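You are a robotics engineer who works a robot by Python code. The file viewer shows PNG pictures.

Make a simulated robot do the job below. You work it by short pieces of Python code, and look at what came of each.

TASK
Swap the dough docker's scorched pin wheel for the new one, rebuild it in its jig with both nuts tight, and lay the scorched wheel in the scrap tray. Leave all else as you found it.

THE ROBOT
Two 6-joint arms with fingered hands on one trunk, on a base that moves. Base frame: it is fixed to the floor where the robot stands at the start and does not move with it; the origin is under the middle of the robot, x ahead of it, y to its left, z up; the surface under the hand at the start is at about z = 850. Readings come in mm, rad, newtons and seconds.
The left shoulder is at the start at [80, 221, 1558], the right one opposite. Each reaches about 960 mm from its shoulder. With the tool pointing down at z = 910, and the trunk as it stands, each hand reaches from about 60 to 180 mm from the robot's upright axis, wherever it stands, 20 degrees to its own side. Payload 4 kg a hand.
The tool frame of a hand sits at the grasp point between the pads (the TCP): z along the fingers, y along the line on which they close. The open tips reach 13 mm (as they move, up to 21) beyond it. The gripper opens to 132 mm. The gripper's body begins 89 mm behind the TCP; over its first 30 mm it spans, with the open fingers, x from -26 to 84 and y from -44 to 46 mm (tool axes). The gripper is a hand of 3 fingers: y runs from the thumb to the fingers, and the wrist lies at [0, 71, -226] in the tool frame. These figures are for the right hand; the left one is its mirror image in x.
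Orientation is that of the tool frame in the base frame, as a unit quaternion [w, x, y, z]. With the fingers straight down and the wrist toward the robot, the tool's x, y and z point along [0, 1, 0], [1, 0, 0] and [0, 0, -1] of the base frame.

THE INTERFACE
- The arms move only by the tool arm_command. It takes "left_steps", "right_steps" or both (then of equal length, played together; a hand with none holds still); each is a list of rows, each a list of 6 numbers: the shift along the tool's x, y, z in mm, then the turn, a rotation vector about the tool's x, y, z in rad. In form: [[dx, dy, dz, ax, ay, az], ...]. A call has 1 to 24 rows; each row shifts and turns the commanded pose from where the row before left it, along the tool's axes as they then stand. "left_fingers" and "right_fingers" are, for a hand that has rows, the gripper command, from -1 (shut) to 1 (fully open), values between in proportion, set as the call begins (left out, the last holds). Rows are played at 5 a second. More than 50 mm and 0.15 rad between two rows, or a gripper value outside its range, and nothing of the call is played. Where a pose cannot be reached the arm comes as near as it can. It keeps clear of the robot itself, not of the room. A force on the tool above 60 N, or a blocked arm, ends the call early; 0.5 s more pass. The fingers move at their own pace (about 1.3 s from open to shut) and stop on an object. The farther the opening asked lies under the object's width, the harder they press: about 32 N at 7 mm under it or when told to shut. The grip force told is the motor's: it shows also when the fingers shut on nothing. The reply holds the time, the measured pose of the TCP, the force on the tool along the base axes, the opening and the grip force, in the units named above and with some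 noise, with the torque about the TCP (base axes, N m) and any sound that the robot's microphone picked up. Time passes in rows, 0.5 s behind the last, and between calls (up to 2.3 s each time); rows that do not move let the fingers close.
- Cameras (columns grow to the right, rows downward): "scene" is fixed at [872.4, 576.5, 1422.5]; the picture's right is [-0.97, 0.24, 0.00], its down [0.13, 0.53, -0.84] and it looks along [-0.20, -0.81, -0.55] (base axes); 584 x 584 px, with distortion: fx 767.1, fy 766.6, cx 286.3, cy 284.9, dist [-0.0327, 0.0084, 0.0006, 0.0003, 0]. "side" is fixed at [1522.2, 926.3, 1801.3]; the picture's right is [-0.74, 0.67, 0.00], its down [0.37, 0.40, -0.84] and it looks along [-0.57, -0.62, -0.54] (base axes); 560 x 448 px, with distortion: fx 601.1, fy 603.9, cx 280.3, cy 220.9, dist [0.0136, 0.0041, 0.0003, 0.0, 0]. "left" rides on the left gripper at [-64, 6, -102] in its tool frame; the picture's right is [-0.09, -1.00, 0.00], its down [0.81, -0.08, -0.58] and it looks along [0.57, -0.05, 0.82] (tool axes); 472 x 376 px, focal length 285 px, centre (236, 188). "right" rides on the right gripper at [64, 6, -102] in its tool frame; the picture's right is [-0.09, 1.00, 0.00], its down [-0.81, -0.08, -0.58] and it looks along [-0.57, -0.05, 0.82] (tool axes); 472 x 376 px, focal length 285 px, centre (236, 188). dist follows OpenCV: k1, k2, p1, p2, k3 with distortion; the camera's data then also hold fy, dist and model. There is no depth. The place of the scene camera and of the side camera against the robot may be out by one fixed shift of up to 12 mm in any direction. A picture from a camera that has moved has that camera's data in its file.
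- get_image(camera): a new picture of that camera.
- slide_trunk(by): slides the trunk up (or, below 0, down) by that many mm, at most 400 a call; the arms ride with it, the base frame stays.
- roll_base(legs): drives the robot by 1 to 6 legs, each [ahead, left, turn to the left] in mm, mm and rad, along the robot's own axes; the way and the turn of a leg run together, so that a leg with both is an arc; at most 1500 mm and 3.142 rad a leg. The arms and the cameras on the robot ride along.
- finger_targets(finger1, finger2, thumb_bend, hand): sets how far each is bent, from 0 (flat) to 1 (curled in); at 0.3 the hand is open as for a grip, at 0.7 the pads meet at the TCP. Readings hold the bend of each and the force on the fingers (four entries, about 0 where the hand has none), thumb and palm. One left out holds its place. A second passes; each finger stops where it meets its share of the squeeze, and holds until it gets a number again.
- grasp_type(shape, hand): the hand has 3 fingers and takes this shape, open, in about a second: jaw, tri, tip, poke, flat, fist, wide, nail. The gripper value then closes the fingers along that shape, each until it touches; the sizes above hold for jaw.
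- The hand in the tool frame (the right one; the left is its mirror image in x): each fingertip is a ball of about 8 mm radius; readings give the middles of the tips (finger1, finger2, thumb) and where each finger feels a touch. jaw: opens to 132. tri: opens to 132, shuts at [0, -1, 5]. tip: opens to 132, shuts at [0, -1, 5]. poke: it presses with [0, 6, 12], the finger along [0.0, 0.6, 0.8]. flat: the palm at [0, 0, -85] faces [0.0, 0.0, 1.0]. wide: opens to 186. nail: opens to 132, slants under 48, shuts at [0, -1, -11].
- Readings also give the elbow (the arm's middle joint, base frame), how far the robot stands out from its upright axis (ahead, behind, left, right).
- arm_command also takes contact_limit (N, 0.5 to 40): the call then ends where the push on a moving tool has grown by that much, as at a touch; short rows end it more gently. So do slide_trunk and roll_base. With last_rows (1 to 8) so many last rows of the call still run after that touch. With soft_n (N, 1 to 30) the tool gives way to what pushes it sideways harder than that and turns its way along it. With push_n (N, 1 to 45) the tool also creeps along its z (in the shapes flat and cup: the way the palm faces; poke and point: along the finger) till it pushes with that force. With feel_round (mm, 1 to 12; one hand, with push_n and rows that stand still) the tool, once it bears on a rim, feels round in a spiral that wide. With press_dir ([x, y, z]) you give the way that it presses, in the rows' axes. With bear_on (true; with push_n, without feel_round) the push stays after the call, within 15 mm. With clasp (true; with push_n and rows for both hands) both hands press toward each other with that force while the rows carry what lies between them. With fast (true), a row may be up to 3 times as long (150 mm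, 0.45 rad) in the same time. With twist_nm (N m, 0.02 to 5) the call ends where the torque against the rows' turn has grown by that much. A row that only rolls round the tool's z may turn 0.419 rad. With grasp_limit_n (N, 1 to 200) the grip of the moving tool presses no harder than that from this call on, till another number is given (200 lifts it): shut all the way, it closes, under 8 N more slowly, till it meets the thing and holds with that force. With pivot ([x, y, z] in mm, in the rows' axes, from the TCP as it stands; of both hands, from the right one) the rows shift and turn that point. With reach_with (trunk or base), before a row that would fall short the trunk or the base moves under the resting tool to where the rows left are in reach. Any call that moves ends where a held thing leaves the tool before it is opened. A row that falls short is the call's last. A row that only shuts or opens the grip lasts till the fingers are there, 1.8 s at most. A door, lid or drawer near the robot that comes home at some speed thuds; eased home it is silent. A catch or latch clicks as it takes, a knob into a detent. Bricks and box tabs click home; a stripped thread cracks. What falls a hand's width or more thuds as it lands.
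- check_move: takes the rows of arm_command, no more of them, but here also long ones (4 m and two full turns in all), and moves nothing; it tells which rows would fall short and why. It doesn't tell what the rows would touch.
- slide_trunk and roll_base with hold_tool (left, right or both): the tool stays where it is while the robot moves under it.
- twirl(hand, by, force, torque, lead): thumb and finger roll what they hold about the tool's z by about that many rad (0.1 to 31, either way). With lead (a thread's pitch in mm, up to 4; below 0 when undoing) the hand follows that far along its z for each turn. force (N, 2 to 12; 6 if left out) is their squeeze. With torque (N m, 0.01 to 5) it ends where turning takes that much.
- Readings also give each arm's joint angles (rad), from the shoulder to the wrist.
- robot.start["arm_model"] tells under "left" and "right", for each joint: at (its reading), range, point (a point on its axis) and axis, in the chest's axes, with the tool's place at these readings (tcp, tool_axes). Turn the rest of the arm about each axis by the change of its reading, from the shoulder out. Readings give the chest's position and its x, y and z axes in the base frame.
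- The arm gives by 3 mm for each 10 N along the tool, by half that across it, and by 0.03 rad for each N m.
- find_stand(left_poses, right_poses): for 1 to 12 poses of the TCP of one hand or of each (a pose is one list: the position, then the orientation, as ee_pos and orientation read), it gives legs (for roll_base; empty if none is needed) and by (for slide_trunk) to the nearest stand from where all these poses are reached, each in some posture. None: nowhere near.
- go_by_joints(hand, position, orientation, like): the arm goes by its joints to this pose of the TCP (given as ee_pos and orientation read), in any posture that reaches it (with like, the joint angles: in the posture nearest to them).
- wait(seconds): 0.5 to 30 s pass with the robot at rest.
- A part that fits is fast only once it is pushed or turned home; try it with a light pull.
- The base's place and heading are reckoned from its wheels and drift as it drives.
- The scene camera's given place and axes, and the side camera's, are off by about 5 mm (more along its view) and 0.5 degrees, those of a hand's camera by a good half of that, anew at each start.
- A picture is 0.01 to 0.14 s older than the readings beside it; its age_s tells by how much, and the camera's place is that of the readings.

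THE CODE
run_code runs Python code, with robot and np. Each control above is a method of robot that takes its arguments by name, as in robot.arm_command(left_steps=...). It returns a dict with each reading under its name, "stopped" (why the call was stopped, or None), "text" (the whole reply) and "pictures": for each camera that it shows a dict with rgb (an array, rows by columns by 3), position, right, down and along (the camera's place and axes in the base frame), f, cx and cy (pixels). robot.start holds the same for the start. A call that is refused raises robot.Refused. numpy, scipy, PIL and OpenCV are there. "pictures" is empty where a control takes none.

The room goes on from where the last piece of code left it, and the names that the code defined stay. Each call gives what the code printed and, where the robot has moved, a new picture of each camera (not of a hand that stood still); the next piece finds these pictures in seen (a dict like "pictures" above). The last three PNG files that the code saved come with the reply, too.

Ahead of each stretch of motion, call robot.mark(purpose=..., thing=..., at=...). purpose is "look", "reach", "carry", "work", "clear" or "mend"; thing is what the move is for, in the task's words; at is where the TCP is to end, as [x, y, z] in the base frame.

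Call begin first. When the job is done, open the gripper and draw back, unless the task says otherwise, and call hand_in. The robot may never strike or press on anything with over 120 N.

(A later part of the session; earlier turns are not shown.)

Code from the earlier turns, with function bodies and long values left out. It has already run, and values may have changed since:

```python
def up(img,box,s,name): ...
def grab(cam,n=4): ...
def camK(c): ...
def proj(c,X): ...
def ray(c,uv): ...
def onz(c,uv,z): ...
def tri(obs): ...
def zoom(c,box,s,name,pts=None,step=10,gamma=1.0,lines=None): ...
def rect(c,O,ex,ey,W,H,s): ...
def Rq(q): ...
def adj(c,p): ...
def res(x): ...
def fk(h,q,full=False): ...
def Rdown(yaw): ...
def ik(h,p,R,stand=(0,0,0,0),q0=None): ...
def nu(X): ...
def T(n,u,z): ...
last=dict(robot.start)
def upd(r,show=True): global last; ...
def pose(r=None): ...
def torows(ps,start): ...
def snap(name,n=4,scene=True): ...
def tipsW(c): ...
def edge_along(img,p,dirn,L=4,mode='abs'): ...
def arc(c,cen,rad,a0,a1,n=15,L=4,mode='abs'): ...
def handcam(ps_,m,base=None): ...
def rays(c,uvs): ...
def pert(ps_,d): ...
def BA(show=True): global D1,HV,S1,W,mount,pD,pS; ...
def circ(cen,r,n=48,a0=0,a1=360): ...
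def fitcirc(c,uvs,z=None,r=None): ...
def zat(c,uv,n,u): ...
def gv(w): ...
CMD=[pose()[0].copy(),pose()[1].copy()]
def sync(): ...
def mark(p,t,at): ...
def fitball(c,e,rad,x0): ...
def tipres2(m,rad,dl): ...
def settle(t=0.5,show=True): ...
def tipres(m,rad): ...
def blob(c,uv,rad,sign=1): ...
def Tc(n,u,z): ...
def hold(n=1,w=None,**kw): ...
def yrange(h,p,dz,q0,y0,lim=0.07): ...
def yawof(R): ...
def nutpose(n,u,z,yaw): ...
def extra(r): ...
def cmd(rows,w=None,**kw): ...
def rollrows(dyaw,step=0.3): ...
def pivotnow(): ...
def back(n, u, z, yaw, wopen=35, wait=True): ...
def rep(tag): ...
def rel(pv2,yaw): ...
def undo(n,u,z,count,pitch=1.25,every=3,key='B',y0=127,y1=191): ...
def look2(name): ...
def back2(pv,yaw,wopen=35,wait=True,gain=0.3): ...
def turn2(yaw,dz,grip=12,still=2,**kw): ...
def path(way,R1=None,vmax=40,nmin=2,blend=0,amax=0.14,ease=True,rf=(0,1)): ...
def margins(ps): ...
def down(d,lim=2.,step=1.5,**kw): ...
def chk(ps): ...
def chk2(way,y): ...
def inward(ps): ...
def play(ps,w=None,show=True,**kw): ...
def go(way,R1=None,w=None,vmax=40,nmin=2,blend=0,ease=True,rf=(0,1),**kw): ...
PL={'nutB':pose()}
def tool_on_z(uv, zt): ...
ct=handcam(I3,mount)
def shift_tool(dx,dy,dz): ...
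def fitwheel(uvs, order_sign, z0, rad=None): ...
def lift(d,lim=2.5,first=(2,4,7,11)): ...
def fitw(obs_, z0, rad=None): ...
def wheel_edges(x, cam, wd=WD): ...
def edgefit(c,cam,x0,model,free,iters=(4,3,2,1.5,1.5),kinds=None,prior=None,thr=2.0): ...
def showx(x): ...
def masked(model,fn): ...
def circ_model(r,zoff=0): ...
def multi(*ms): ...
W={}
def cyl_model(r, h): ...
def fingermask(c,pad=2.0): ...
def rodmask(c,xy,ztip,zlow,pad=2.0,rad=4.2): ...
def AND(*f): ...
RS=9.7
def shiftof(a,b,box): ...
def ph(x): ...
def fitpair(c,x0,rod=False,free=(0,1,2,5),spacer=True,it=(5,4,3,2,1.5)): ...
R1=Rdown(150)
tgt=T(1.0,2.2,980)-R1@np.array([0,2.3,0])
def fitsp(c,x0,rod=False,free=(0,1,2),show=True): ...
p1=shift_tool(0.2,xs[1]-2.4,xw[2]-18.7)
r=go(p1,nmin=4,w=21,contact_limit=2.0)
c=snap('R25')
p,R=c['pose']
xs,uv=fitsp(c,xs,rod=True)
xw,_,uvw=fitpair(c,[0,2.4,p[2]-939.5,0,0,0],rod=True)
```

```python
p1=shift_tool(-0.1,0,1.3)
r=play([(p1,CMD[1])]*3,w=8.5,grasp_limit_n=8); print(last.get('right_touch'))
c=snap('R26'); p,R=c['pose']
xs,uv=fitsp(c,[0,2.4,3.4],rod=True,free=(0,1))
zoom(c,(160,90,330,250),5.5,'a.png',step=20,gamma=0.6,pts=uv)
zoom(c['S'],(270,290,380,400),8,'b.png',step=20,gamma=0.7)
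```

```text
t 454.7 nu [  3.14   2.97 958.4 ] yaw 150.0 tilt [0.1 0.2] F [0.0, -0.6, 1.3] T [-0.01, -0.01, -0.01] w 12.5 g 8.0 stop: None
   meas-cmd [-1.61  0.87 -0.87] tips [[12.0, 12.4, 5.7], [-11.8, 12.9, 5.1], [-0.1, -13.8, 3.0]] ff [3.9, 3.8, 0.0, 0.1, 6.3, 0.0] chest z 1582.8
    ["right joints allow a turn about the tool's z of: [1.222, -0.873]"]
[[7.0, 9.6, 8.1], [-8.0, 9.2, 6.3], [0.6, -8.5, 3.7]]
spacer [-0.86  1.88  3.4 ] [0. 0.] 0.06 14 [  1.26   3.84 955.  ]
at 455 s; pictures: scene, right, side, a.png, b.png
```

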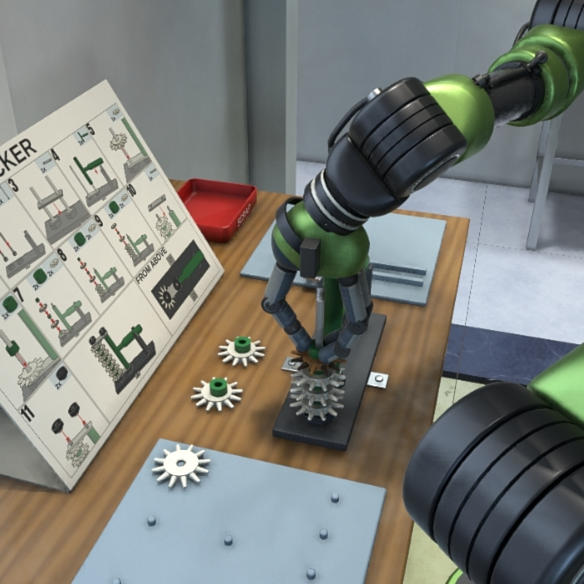

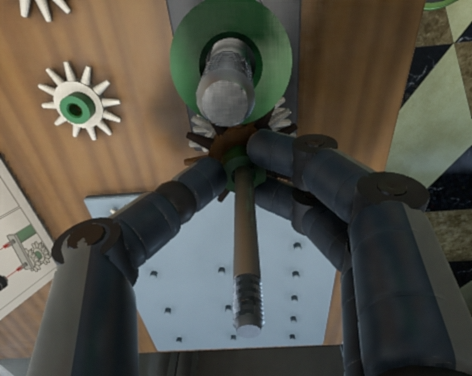

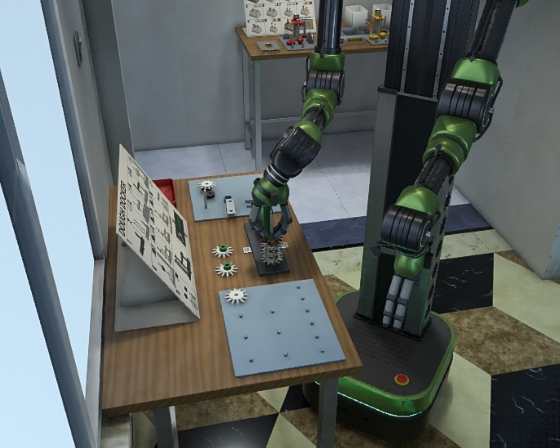

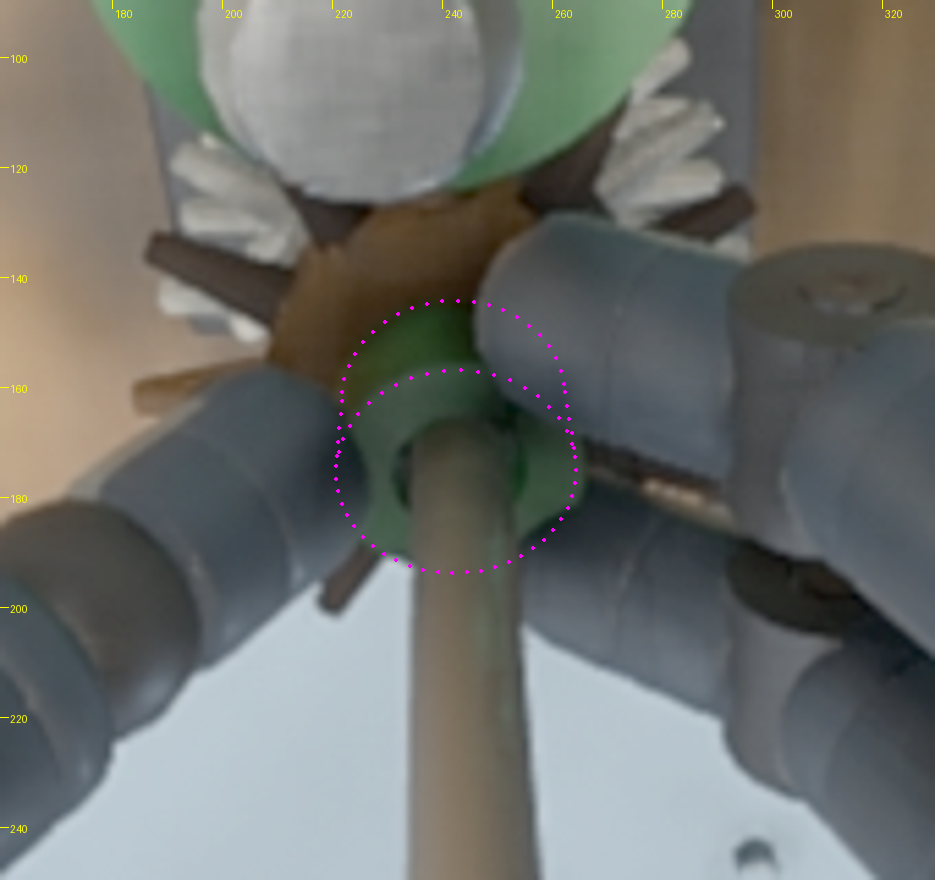

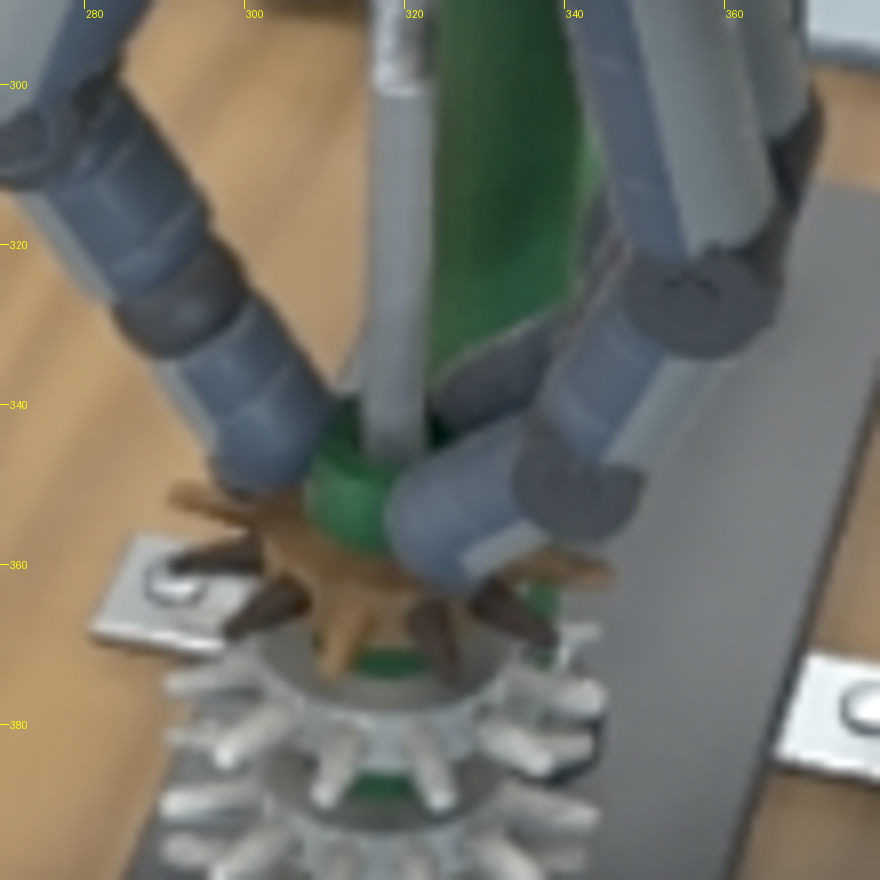

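```python
PL['S3_on']=(CMD[0].copy(),CMD[1].copy())
mark('carry','last spacer',CMD[0]+[0,0,90])
p1=shift_tool(0,0.4,0)
r=play([(p1+[0,0,z],CMD[1]) for z in (2,5,9,14,19,24,29,34,39,44,49,54,59)],contact_limit=2.5); print(last.get('right_touch'))
c=snap('R27'); p,R=c['pose']
xs,uv=fitsp(c,[0,2.4,3.4],rod=True,free=(0,1))
zoom(c,(160,90,330,250),5.5,'a.png',step=20,gamma=0.6,pts=uv)
zoom(c['S'],(270,250,380,380),7,'b.png',step=20,gamma=0.7)
```

```text
t 458.0 nu [   3.13    3.77 1016.4 ] yaw 150.0 tilt [0.2 0.1] F [-0.5, -0.1, 0.3] T [0.01, -0.01, 0.02] w 12.5 g 7.8 stop: None
   meas-cmd [-1.21  1.67 -1.87] tips [[12.0, 12.4, 5.7], [-11.8, 12.9, 5.1], [-0.1, -13.8, 3.0]] ff [3.0, 3.4, 0.0, 0.0, 6.0, 0.0] chest z 1582.8
    ["right joints allow a turn about the tool's z of: [0.873, -0.873]"]
[[6.9, 8.7, 5.0], [-7.0, 8.3, 5.0], [-0.9, -8.1, 3.4]]
spacer [-0.9   1.93  3.4 ] [0. 0.] 0.09 14 [   1.21    4.68 1013.  ]
at 458 s; pictures: scene, right, side, a.png, b.png
```

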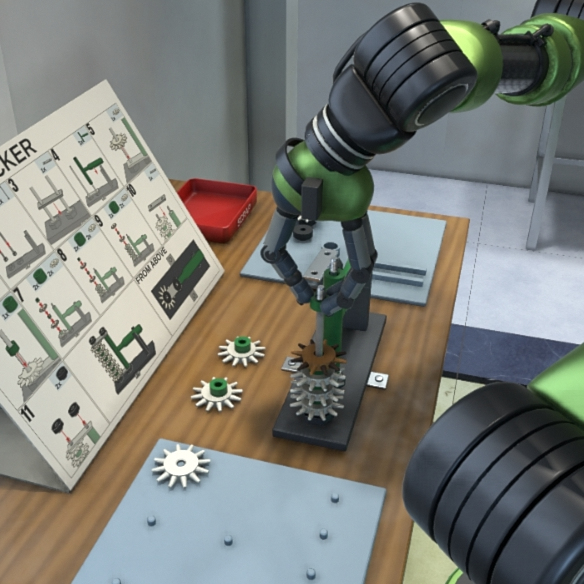

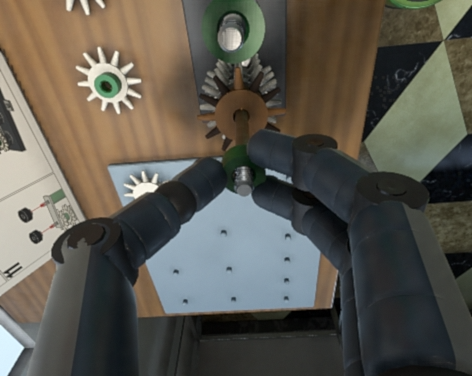

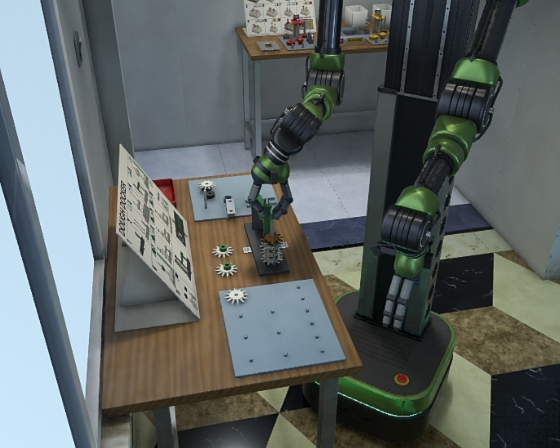

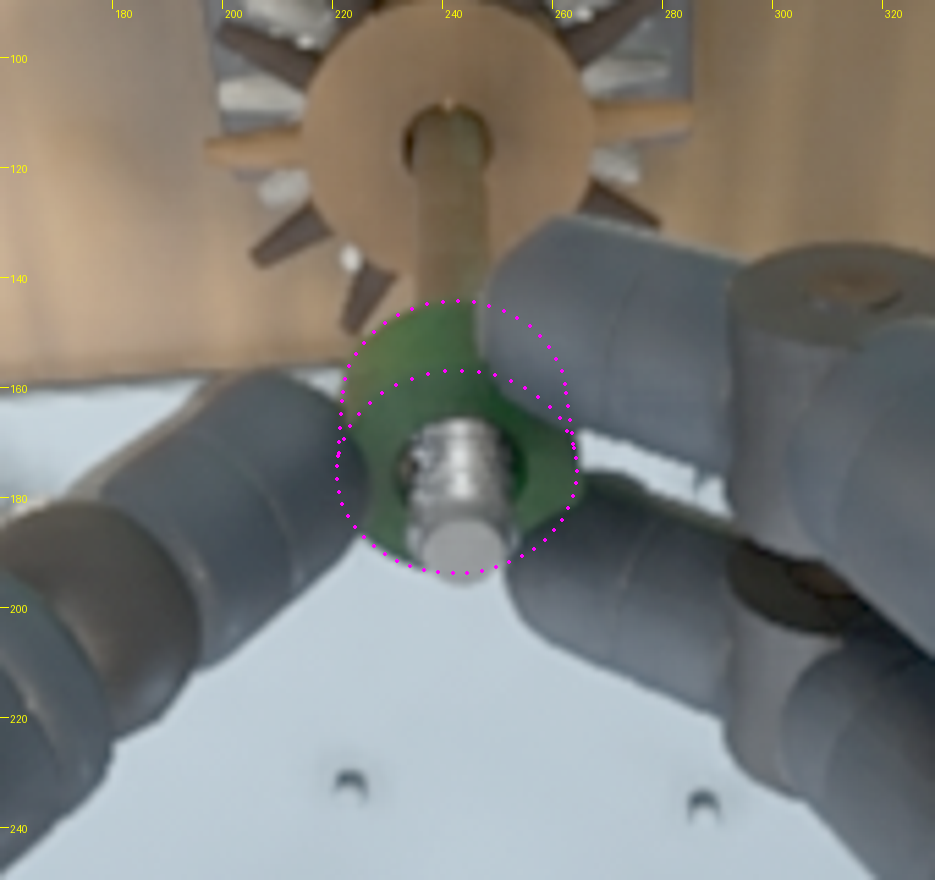

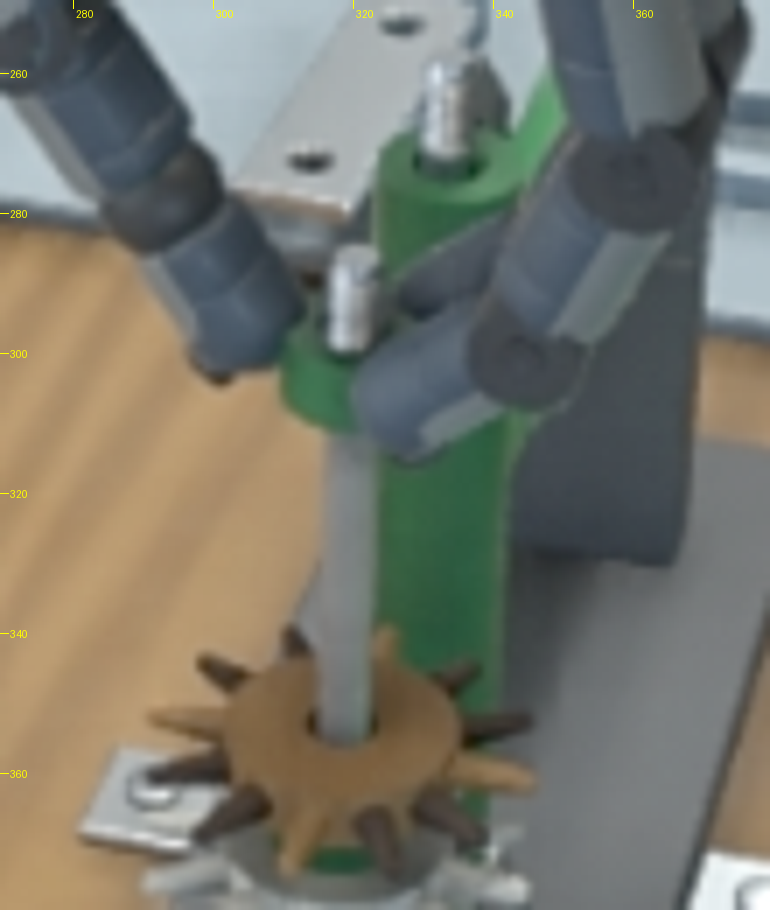

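```python
tgt=T(120,-148,873)
mark('carry','last spacer',tgt-[0,0,7])
r=play([(CMD[0]+[0,0,z],CMD[1]) for z in (5,10,15,20,25,28)],contact_limit=2.5,show=False); print(r['stopped'])
if not r['stopped']:
    r=go([CMD[0]+[0,0,9],T(20,-6,1056),T(80,-60,1046),T(117,-135,975),tgt+[0,0,30],tgt],vmax=32,blend=16)
    r=down(11,lim=1.2,step=1.5)
print(last.get('right_touch'))
c=snap('R28')
zoom(c,(140,70,350,270),4.5,'a.png',step=20,gamma=0.7)
```

```text
["right joints allow a turn about the tool's z of: [0.698, -0.873]"]
None
t 463.1 nu [ 118.47 -145.8   871.  ] yaw 150.0 tilt [0.1 0.2] F [0.1, -0.3, 0.0] T [0.0, 0.0, 0.02] w 9.5 g 6.0 stop: None
   meas-cmd [-1.53  2.2  -2.  ] tips [[12.0, 12.4, 5.7], [-12.1, 11.8, 5.1], [0.1, -13.4, 3.7]] ff [3.0, 4.1, 0.1, 0.0, 5.7, 0.0] chest z 1582.7
    ["right joints allow a turn about the tool's z of: [5.585, -0.349]"]
t 465.1 nu [ 119.4  -146.41  864.  ] yaw 150.0 tilt [0.1 0.2] F [0.3, 0.4, -0.1] T [0.07, -0.01, 0.0] w 11.2 g 8.3 stop: stopped in row 7 (right hand): the force on the tool changed by as much as was asked; the commanded pose now lies on the row's line, as far along as the tool got
   meas-cmd [0. 0. 0.] tips [[12.0, 12.4, 5.7], [-12.5, 13.1, 5.3], [-0.1, -13.6, 3.0]] ff [3.7, 4.4, 0.1, 0.0, 6.6, 0.1] chest z 1582.7
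    ["right joints allow a turn about the tool's z of: [5.585, -0.349]", "stopped in row 7 (right hand): the force on the tool changed by as much as was asked; the commanded pose now lies on the row's line, as far along as the tool got"]
[[6.3, 8.6, 5.2], [-8.7, 9.3, 4.9], [1.1, -7.6, 3.9]]
at 465 s; pictures: scene, right, side, a.png
```

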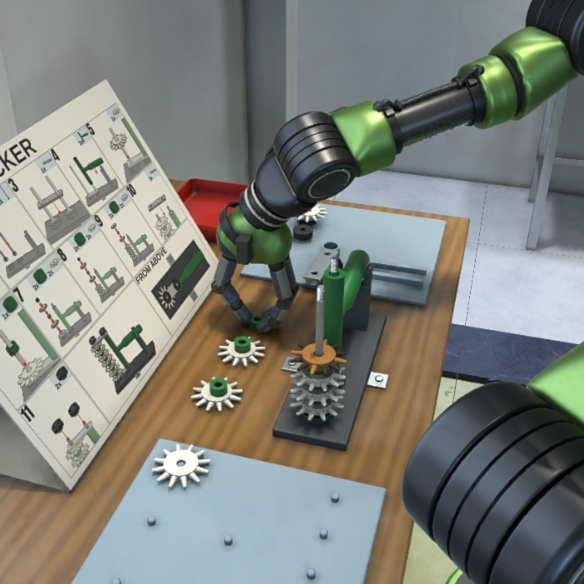

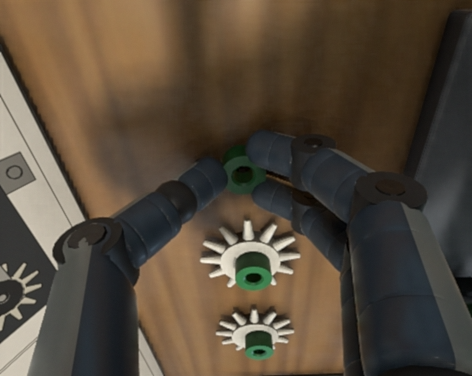

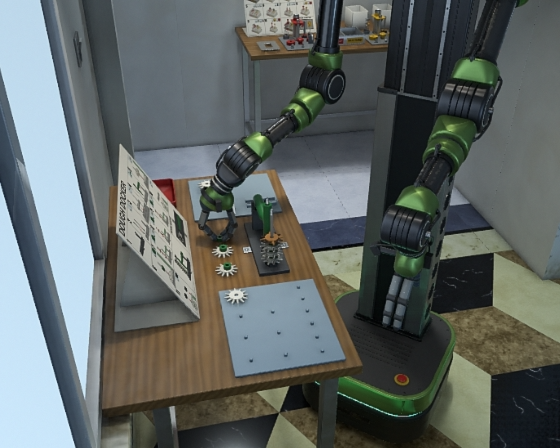

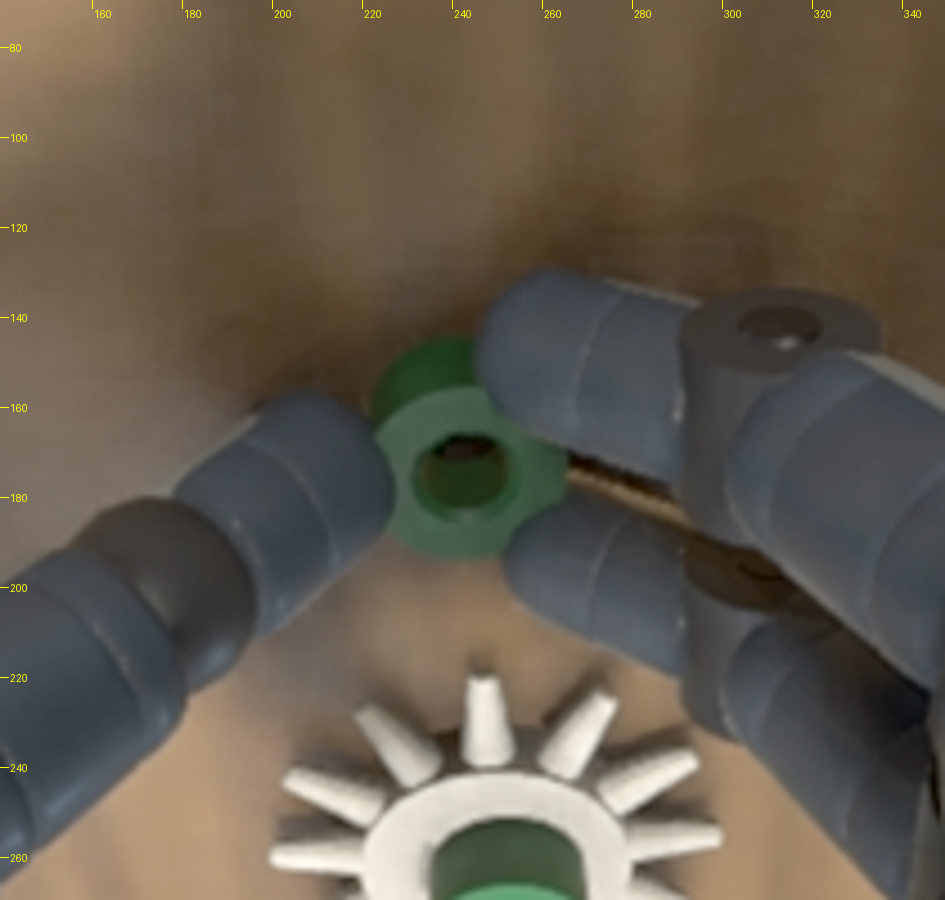

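```python
PL['S3']=(CMD[0].copy(),CMD[1].copy())
mark('clear','last spacer',CMD[0]+[0,0,25])
r=hold(1,w=23)
r=play([(CMD[0]+[0,0,z],CMD[1]) for z in (3,9,17,25)])
c=snap('R29'); xs,uv=fitsp(c,[-0.8,2,28]); p,R=c['pose']; W['S3']=p+R@xs[:3]
zoom(c,(160,70,330,230),5.5,'a.png',step=20,gamma=0.7,pts=uv)
R1=Rdown(149.6); tgt=T(1.2,2.4,974)
mark('reach','scorched wheel',tgt-[0,0,17])
r=go([CMD[0]+[0,0,40],T(102,-105,1020),T(55,-42,1062),T(6,0,1060),tgt+[0,0,60],tgt],R1,vmax=40,blend=16)
c=snap('R30'); p,R=c['pose']
xw,_,uv=fitpair(c,[0,0,p[2]-940,0,0,0],rod=True,spacer=False)
zoom(c,(160,70,330,230),5.5,'b.png',step=20,gamma=0.7,pts=uv)
```

```text
t 466.3 nu [ 119.23 -146.51  864.2 ] yaw 150.0 tilt [0.1 0.2] F [-0.3, 0.4, -0.4] T [-0.03, 0.0, -0.05] w 23.6 g 0.0 stop: None
   meas-cmd [-0.17 -0.1   0.2 ] tips [[12.3, 19.0, 5.0], [-11.9, 19.0, 4.9], [0.6, -20.1, 3.8]] ff [0.1, 0.0, 0.1, 0.0, 0.0, 0.0] chest z 1582.7
    ["right joints allow a turn about the tool's z of: [5.585, -0.349]"]
t 467.6 nu [ 118.6  -148.03  889.2 ] yaw 150.0 tilt [0.2 0.1] F [0.7, 0.4, 0.0] T [0.01, -0.05, 0.0] w 24.3 g 0.1 stop: None
   meas-cmd [-0.8  -1.62  0.2 ] tips [[12.3, 19.0, 5.0], [-11.9, 19.0, 4.9], [0.6, -20.1, 3.8]] ff [0.0, 0.0, 0.1, 0.1, 0.0, 0.0] chest z 1582.7
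    ["right joints allow a turn about the tool's z of: [5.585, -0.349]"]
spacer [-0.61  1.36 26.87] [0. 0.] 0.06 56 [ 117.34 -147.36  862.33]
t 470.9 nu [  1.44   2.91 974.7 ] yaw 149.6 tilt [-0.2  0.1] F [0.0, 0.0, 0.2] T [0.0, 0.01, 0.0] w 24.4 g 0.2 stop: None
   meas-cmd [0.24 0.51 0.7 ] tips [[12.3, 19.0, 5.0], [-11.9, 19.0, 4.9], [0.6, -20.1, 3.8]] ff [0.0, 0.0, 0.0, 0.1, 0.0, 0.0] chest z 1583.7
    ["right joints allow a turn about the tool's z of: [1.047, -0.873]"]
wheel (array([-0.22, -0.7 , 33.78]), array([0., 0.]), np.float64(29.9)) 0.17 102 [  2.02   3.19 940.92]
at 471 s; pictures: scene, right, side, a.png, b.png
```

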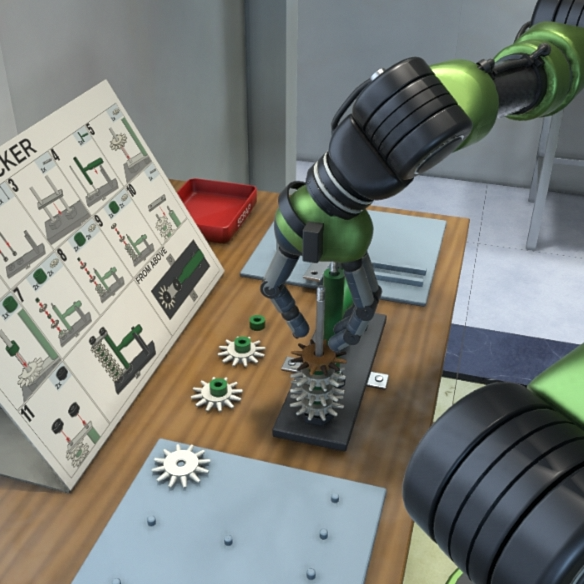

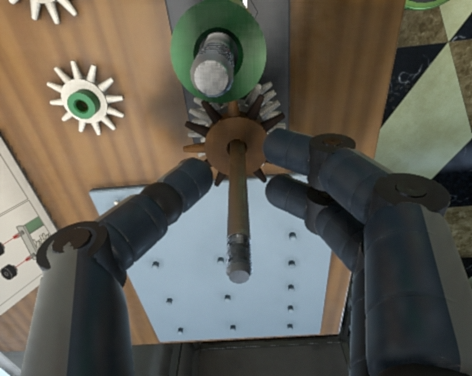

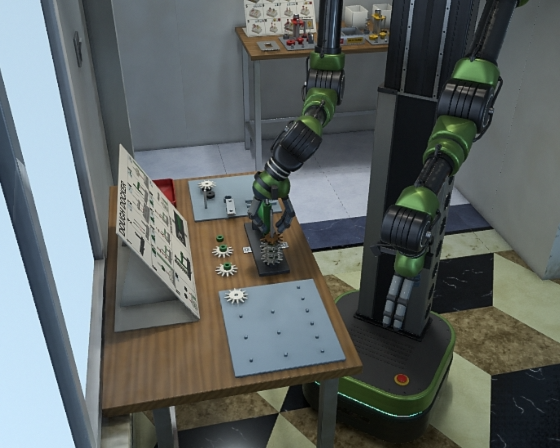

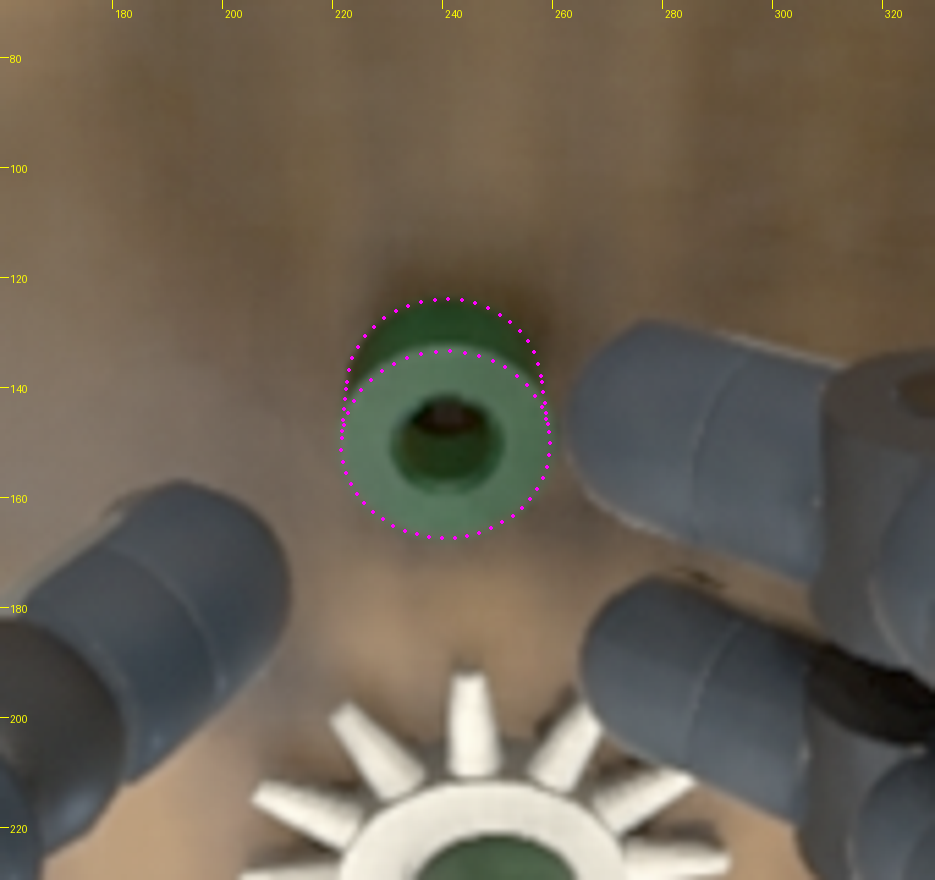

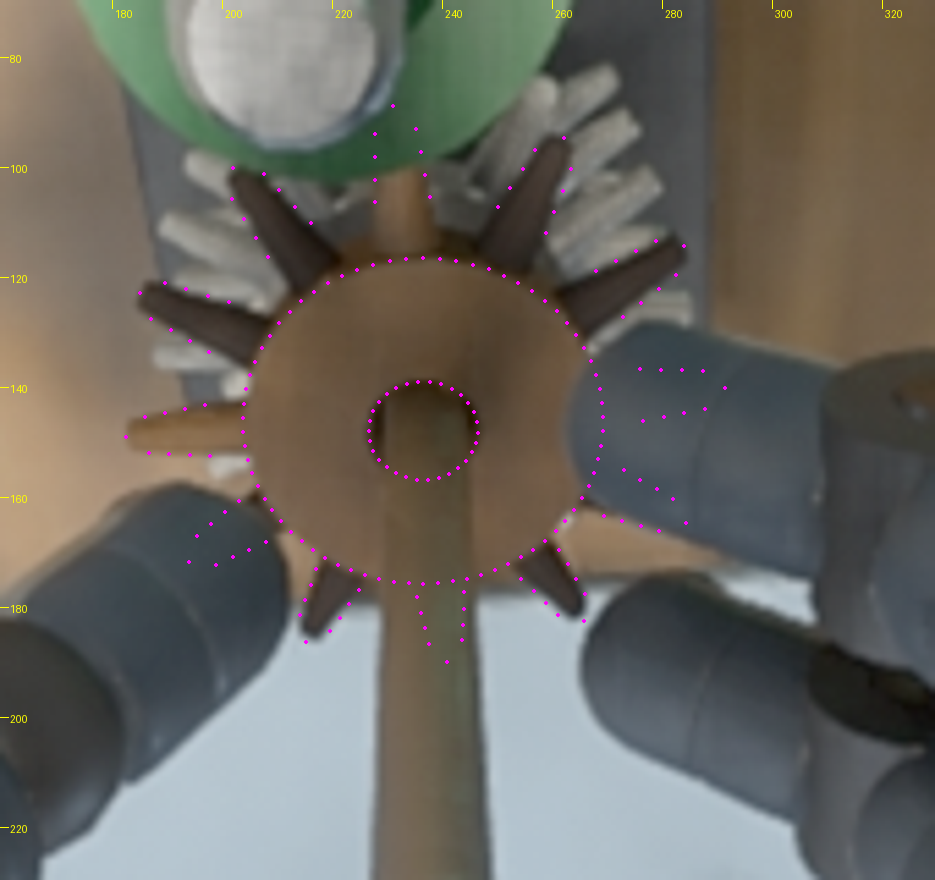

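```python
def rimgrip(xw,gx=-0.2,gy=-0.2):
    p1=shift_tool(xw[0]-gx,xw[1]-gy,xw[2]-20.5)
    ps=path([p1],nmin=4)+[(p1-[0,0,0.8*k],CMD[1]) for k in range(1,11)]
    r=play(ps,contact_limit=1.5)
    if not r['stopped']: raise RuntimeError('no touch')
    r=play([(CMD[0]-[0,0,0.6],CMD[1])]*3,w=0,grasp_limit_n=6); print(last.get('right_touch'))
    return r
r=rimgrip(xw)
c=snap('R31')
zoom(c,(160,90,330,250),5.5,'a.png',step=20,gamma=0.6)
zoom(c['S'],(270,290,380,400),8,'b.png',step=20,gamma=0.7)
```

```text
t 473.7 nu [  0.49   1.55 957.2 ] yaw 149.6 tilt [-0.   0.2] F [0.6, 0.8, 1.6] T [-0.03, -0.02, -0.01] w 22.4 g 0.0 stop: stopped in row 12 (right hand): the force on the tool changed by as much as was asked; the commanded pose now lies on the row's line, as far along as the tool got
   meas-cmd [0. 0. 0.] tips [[12.4, 19.6, 5.9], [-11.9, 19.0, 4.9], [0.1, -20.5, 3.7]] ff [0.4, 0.0, 0.0, 0.0, 0.8, 0.0] chest z 1583.7
    ["right joints allow a turn about the tool's z of: [1.222, -0.873]", "stopped in row 12 (right hand): the force on the tool changed by as much as was asked; the commanded pose now lies on the row's line, as far along as the tool got"]
t 474.9 nu [  1.86   1.19 957.5 ] yaw 149.6 tilt [-0.2  0.4] F [-0.7, 0.5, 4.6] T [0.02, 0.02, 0.0] w 12.1 g 6.0 stop: None
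   meas-cmd [ 1.37 -0.37  0.9 ] tips [[12.1, 14.9, 5.8], [-12.0, 16.0, 6.5], [-0.4, -16.0, 4.0]] ff [3.8, 4.8, 0.0, 0.0, 8.1, 0.1] chest z 1583.7
    ["right joints allow a turn about the tool's z of: [1.222, -0.873]"]
[[7.1, 14.0, 14.9], [-8.3, 15.4, 14.5], [-2.4, -17.1, 15.4]]
at 475 s; pictures: scene, right, side, a.png, b.png
```

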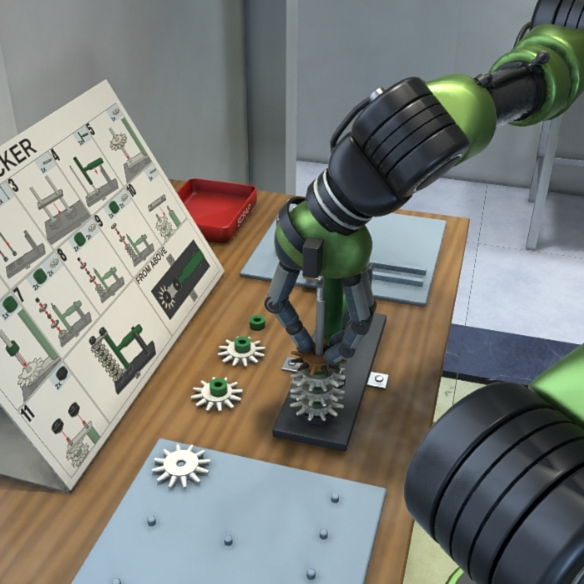

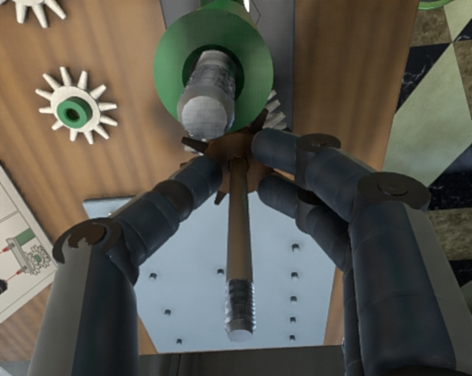

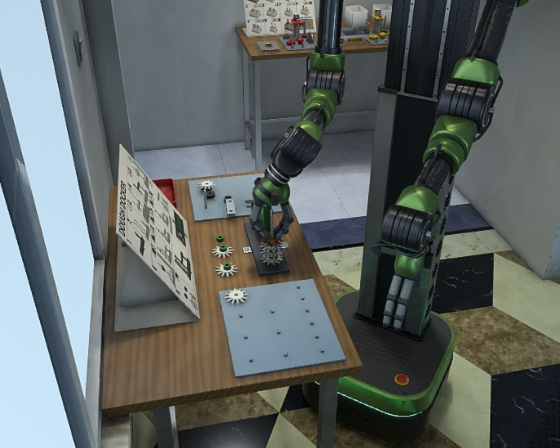

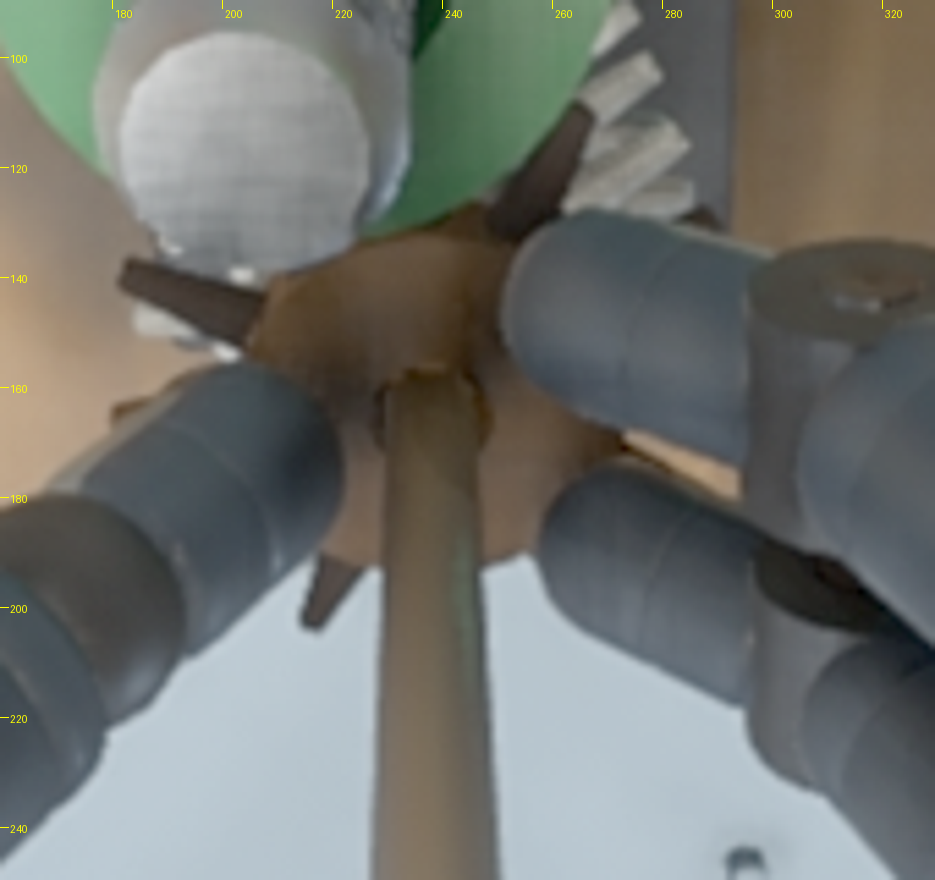

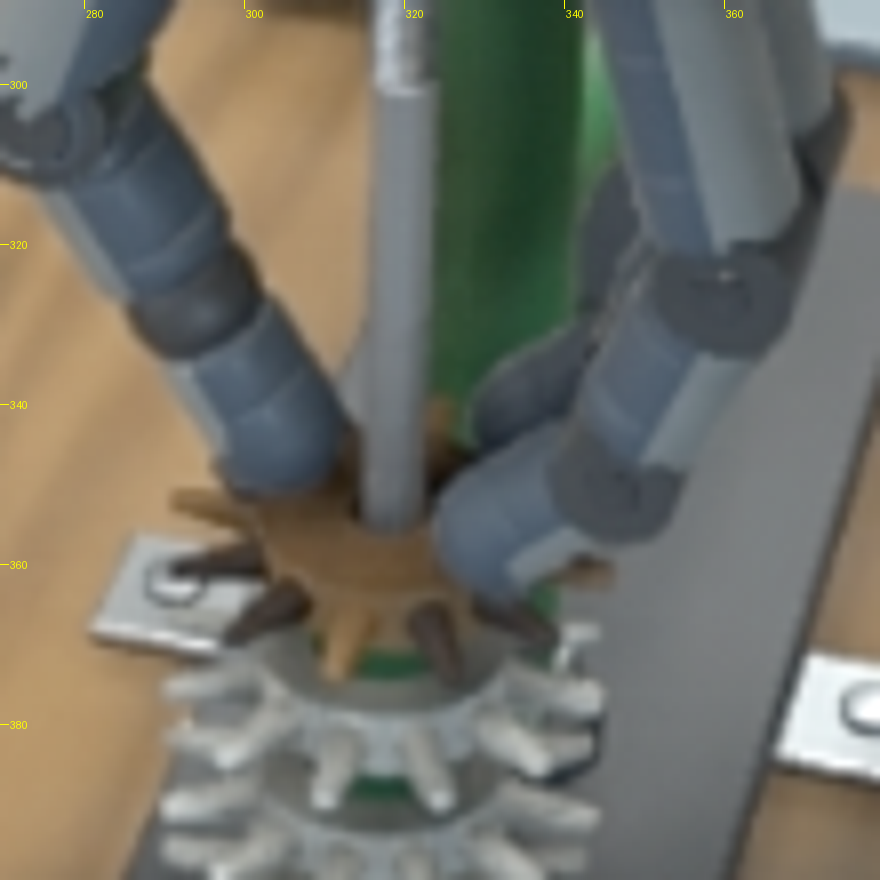

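```python
PL['Sc_on']=(CMD[0].copy(),CMD[1].copy())
mark('carry','scorched wheel',CMD[0]+[0,0,97])
p1=CMD[0].copy()
r=play([(p1+[0,0,z],CMD[1]) for z in (2,4,7,11)+tuple(range(16,77,5))],contact_limit=3.0 if False else 6); print(last.get('right_touch'))
c=snap('R32'); p,R=c['pose']
xw,_,uv=fitpair(c,[-1.5,0,17,0,0,0],rod=True,spacer=False,free=range(6))
zoom(c,(160,90,330,250),5.5,'a.png',step=20,gamma=0.6,pts=uv)
zoom(c['S'],(270,250,380,380),7,'b.png',step=20,gamma=0.7)
```

```text
t 478.8 nu [   0.59    1.38 1032.4 ] yaw 149.6 tilt [-0.1  0.2] F [-0.7, -0.7, 0.4] T [0.02, -0.01, -0.05] w 12.0 g 5.8 stop: None
   meas-cmd [ 0.1  -0.17 -0.2 ] tips [[12.1, 14.9, 5.8], [-12.0, 16.0, 6.5], [-0.4, -16.0, 4.0]] ff [3.8, 3.4, 0.0, 0.1, 6.8, 0.1] chest z 1583.7
    ["right joints allow a turn about the tool's z of: [0.698, -0.873]"]
[[7.0, 13.7, 15.1], [-7.4, 14.7, 15.1], [-2.4, -17.1, 14.9]]
wheel (array([-1.65,  0.05, 17.75]), array([-1.5,  0.6]), np.float64(29.2)) 0.21 74 [   0.51    3.09 1014.66]
at 479 s; pictures: scene, right, side, a.png, b.png
```

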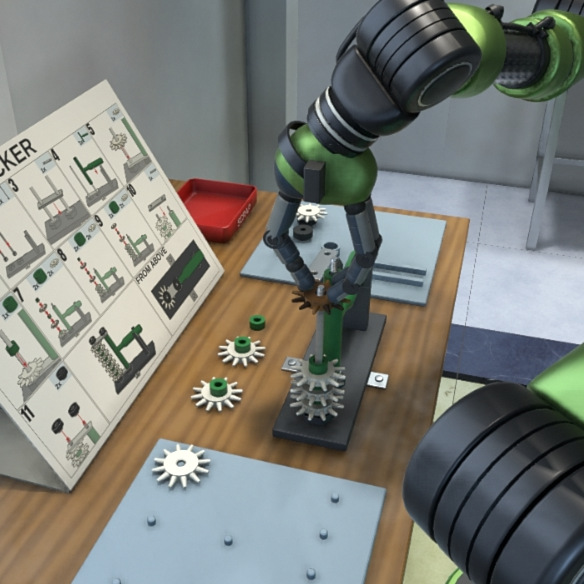

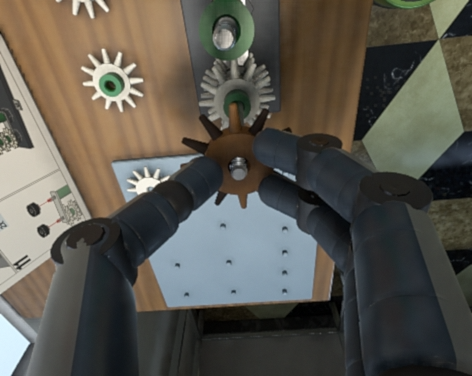

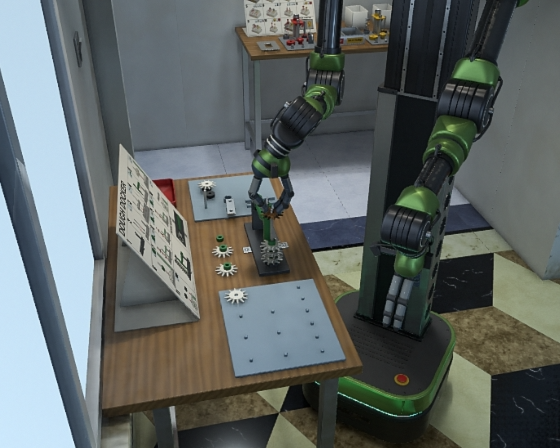

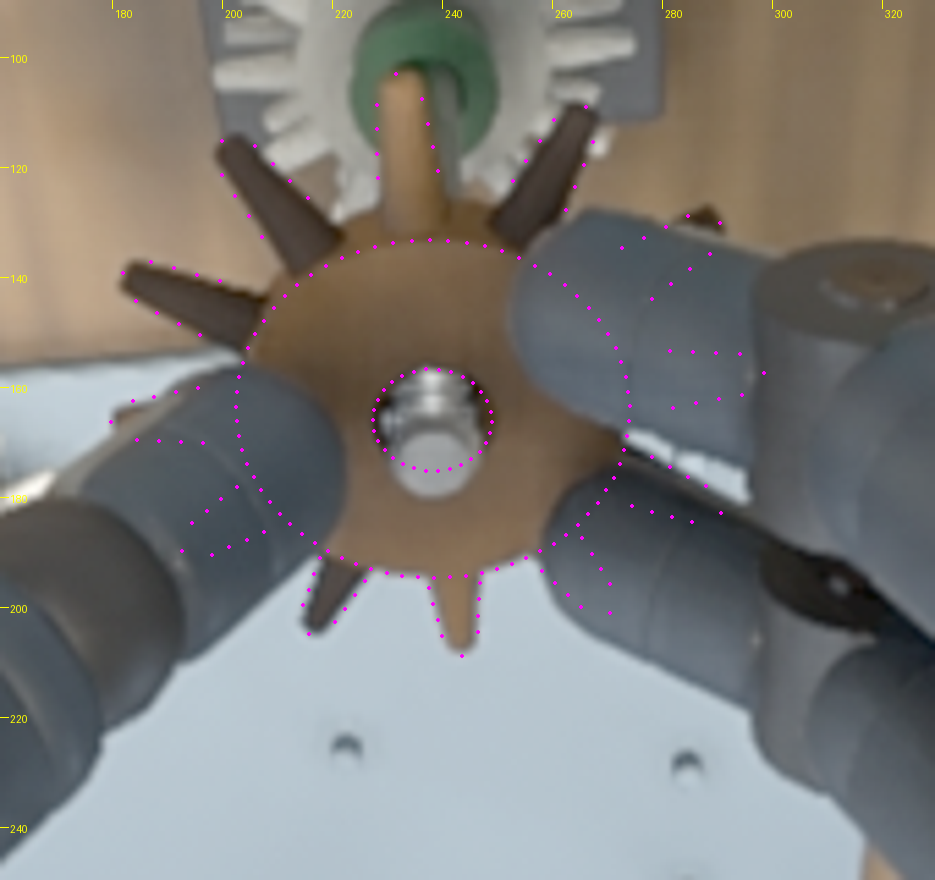

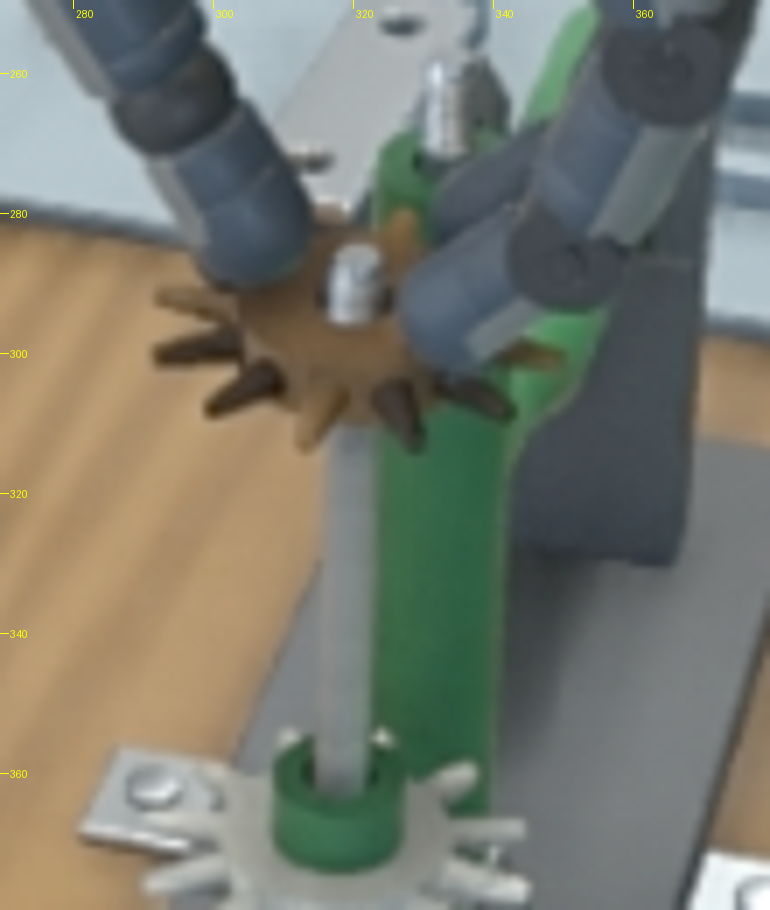

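```python
R1=Rdown(115); tgt=T(278,-405,912)
p0=CMD[0].copy()
sv=[CMD[0].copy(),CMD[1].copy()]; CMD[0]=p0+[0,0,19]
ps=path([CMD[0]+[0,0,9],T(20,-15,1062),T(80,-110,1056),T(160,-290,1005),T(262,-395,960),tgt],R1,vmax=36,blend=22,rf=(0.08,.7))
CMD[0]=sv[0]
t=chk([(p0+[0,0,19],CMD[1])]+ps+[(tgt-[0,0,38],R1)]); print(len(ps),t)
if t.startswith('every'):
    mark('carry','scorched wheel',tgt-[0,0,35])
    r=play([(p0+[0,0,z],CMD[1]) for z in (5,10,15,19)],contact_limit=2.5,show=False); print(r['stopped'])
    if not r['stopped']: r=play(ps)
    c=snap('R33')
    zoom(c,(0,0,472,376),2,'a.png',step=40,gamma=0.7)
```

```text
21 every row is in reach
    ["right joints allow a turn about the tool's z of: [0.698, -0.873]"]
None
t 485.5 nu [ 277.48 -407.21  913.2 ] yaw 114.8 tilt [ 0.1 -0.3] F [0.3, -0.1, 0.8] T [0.03, 0.0, -0.02] w 12.0 g 6.1 stop: None
   meas-cmd [-0.52 -2.21  1.2 ] tips [[12.1, 14.9, 5.8], [-12.0, 16.0, 6.5], [-0.4, -16.0, 4.0]] ff [3.1, 3.2, 0.1, 0.0, 6.0, 0.0] chest z 1581.6
    ["right joints allow a turn about the tool's z of: [1.745, -0.349]"]
at 485 s; pictures: scene, right, side, a.png
```

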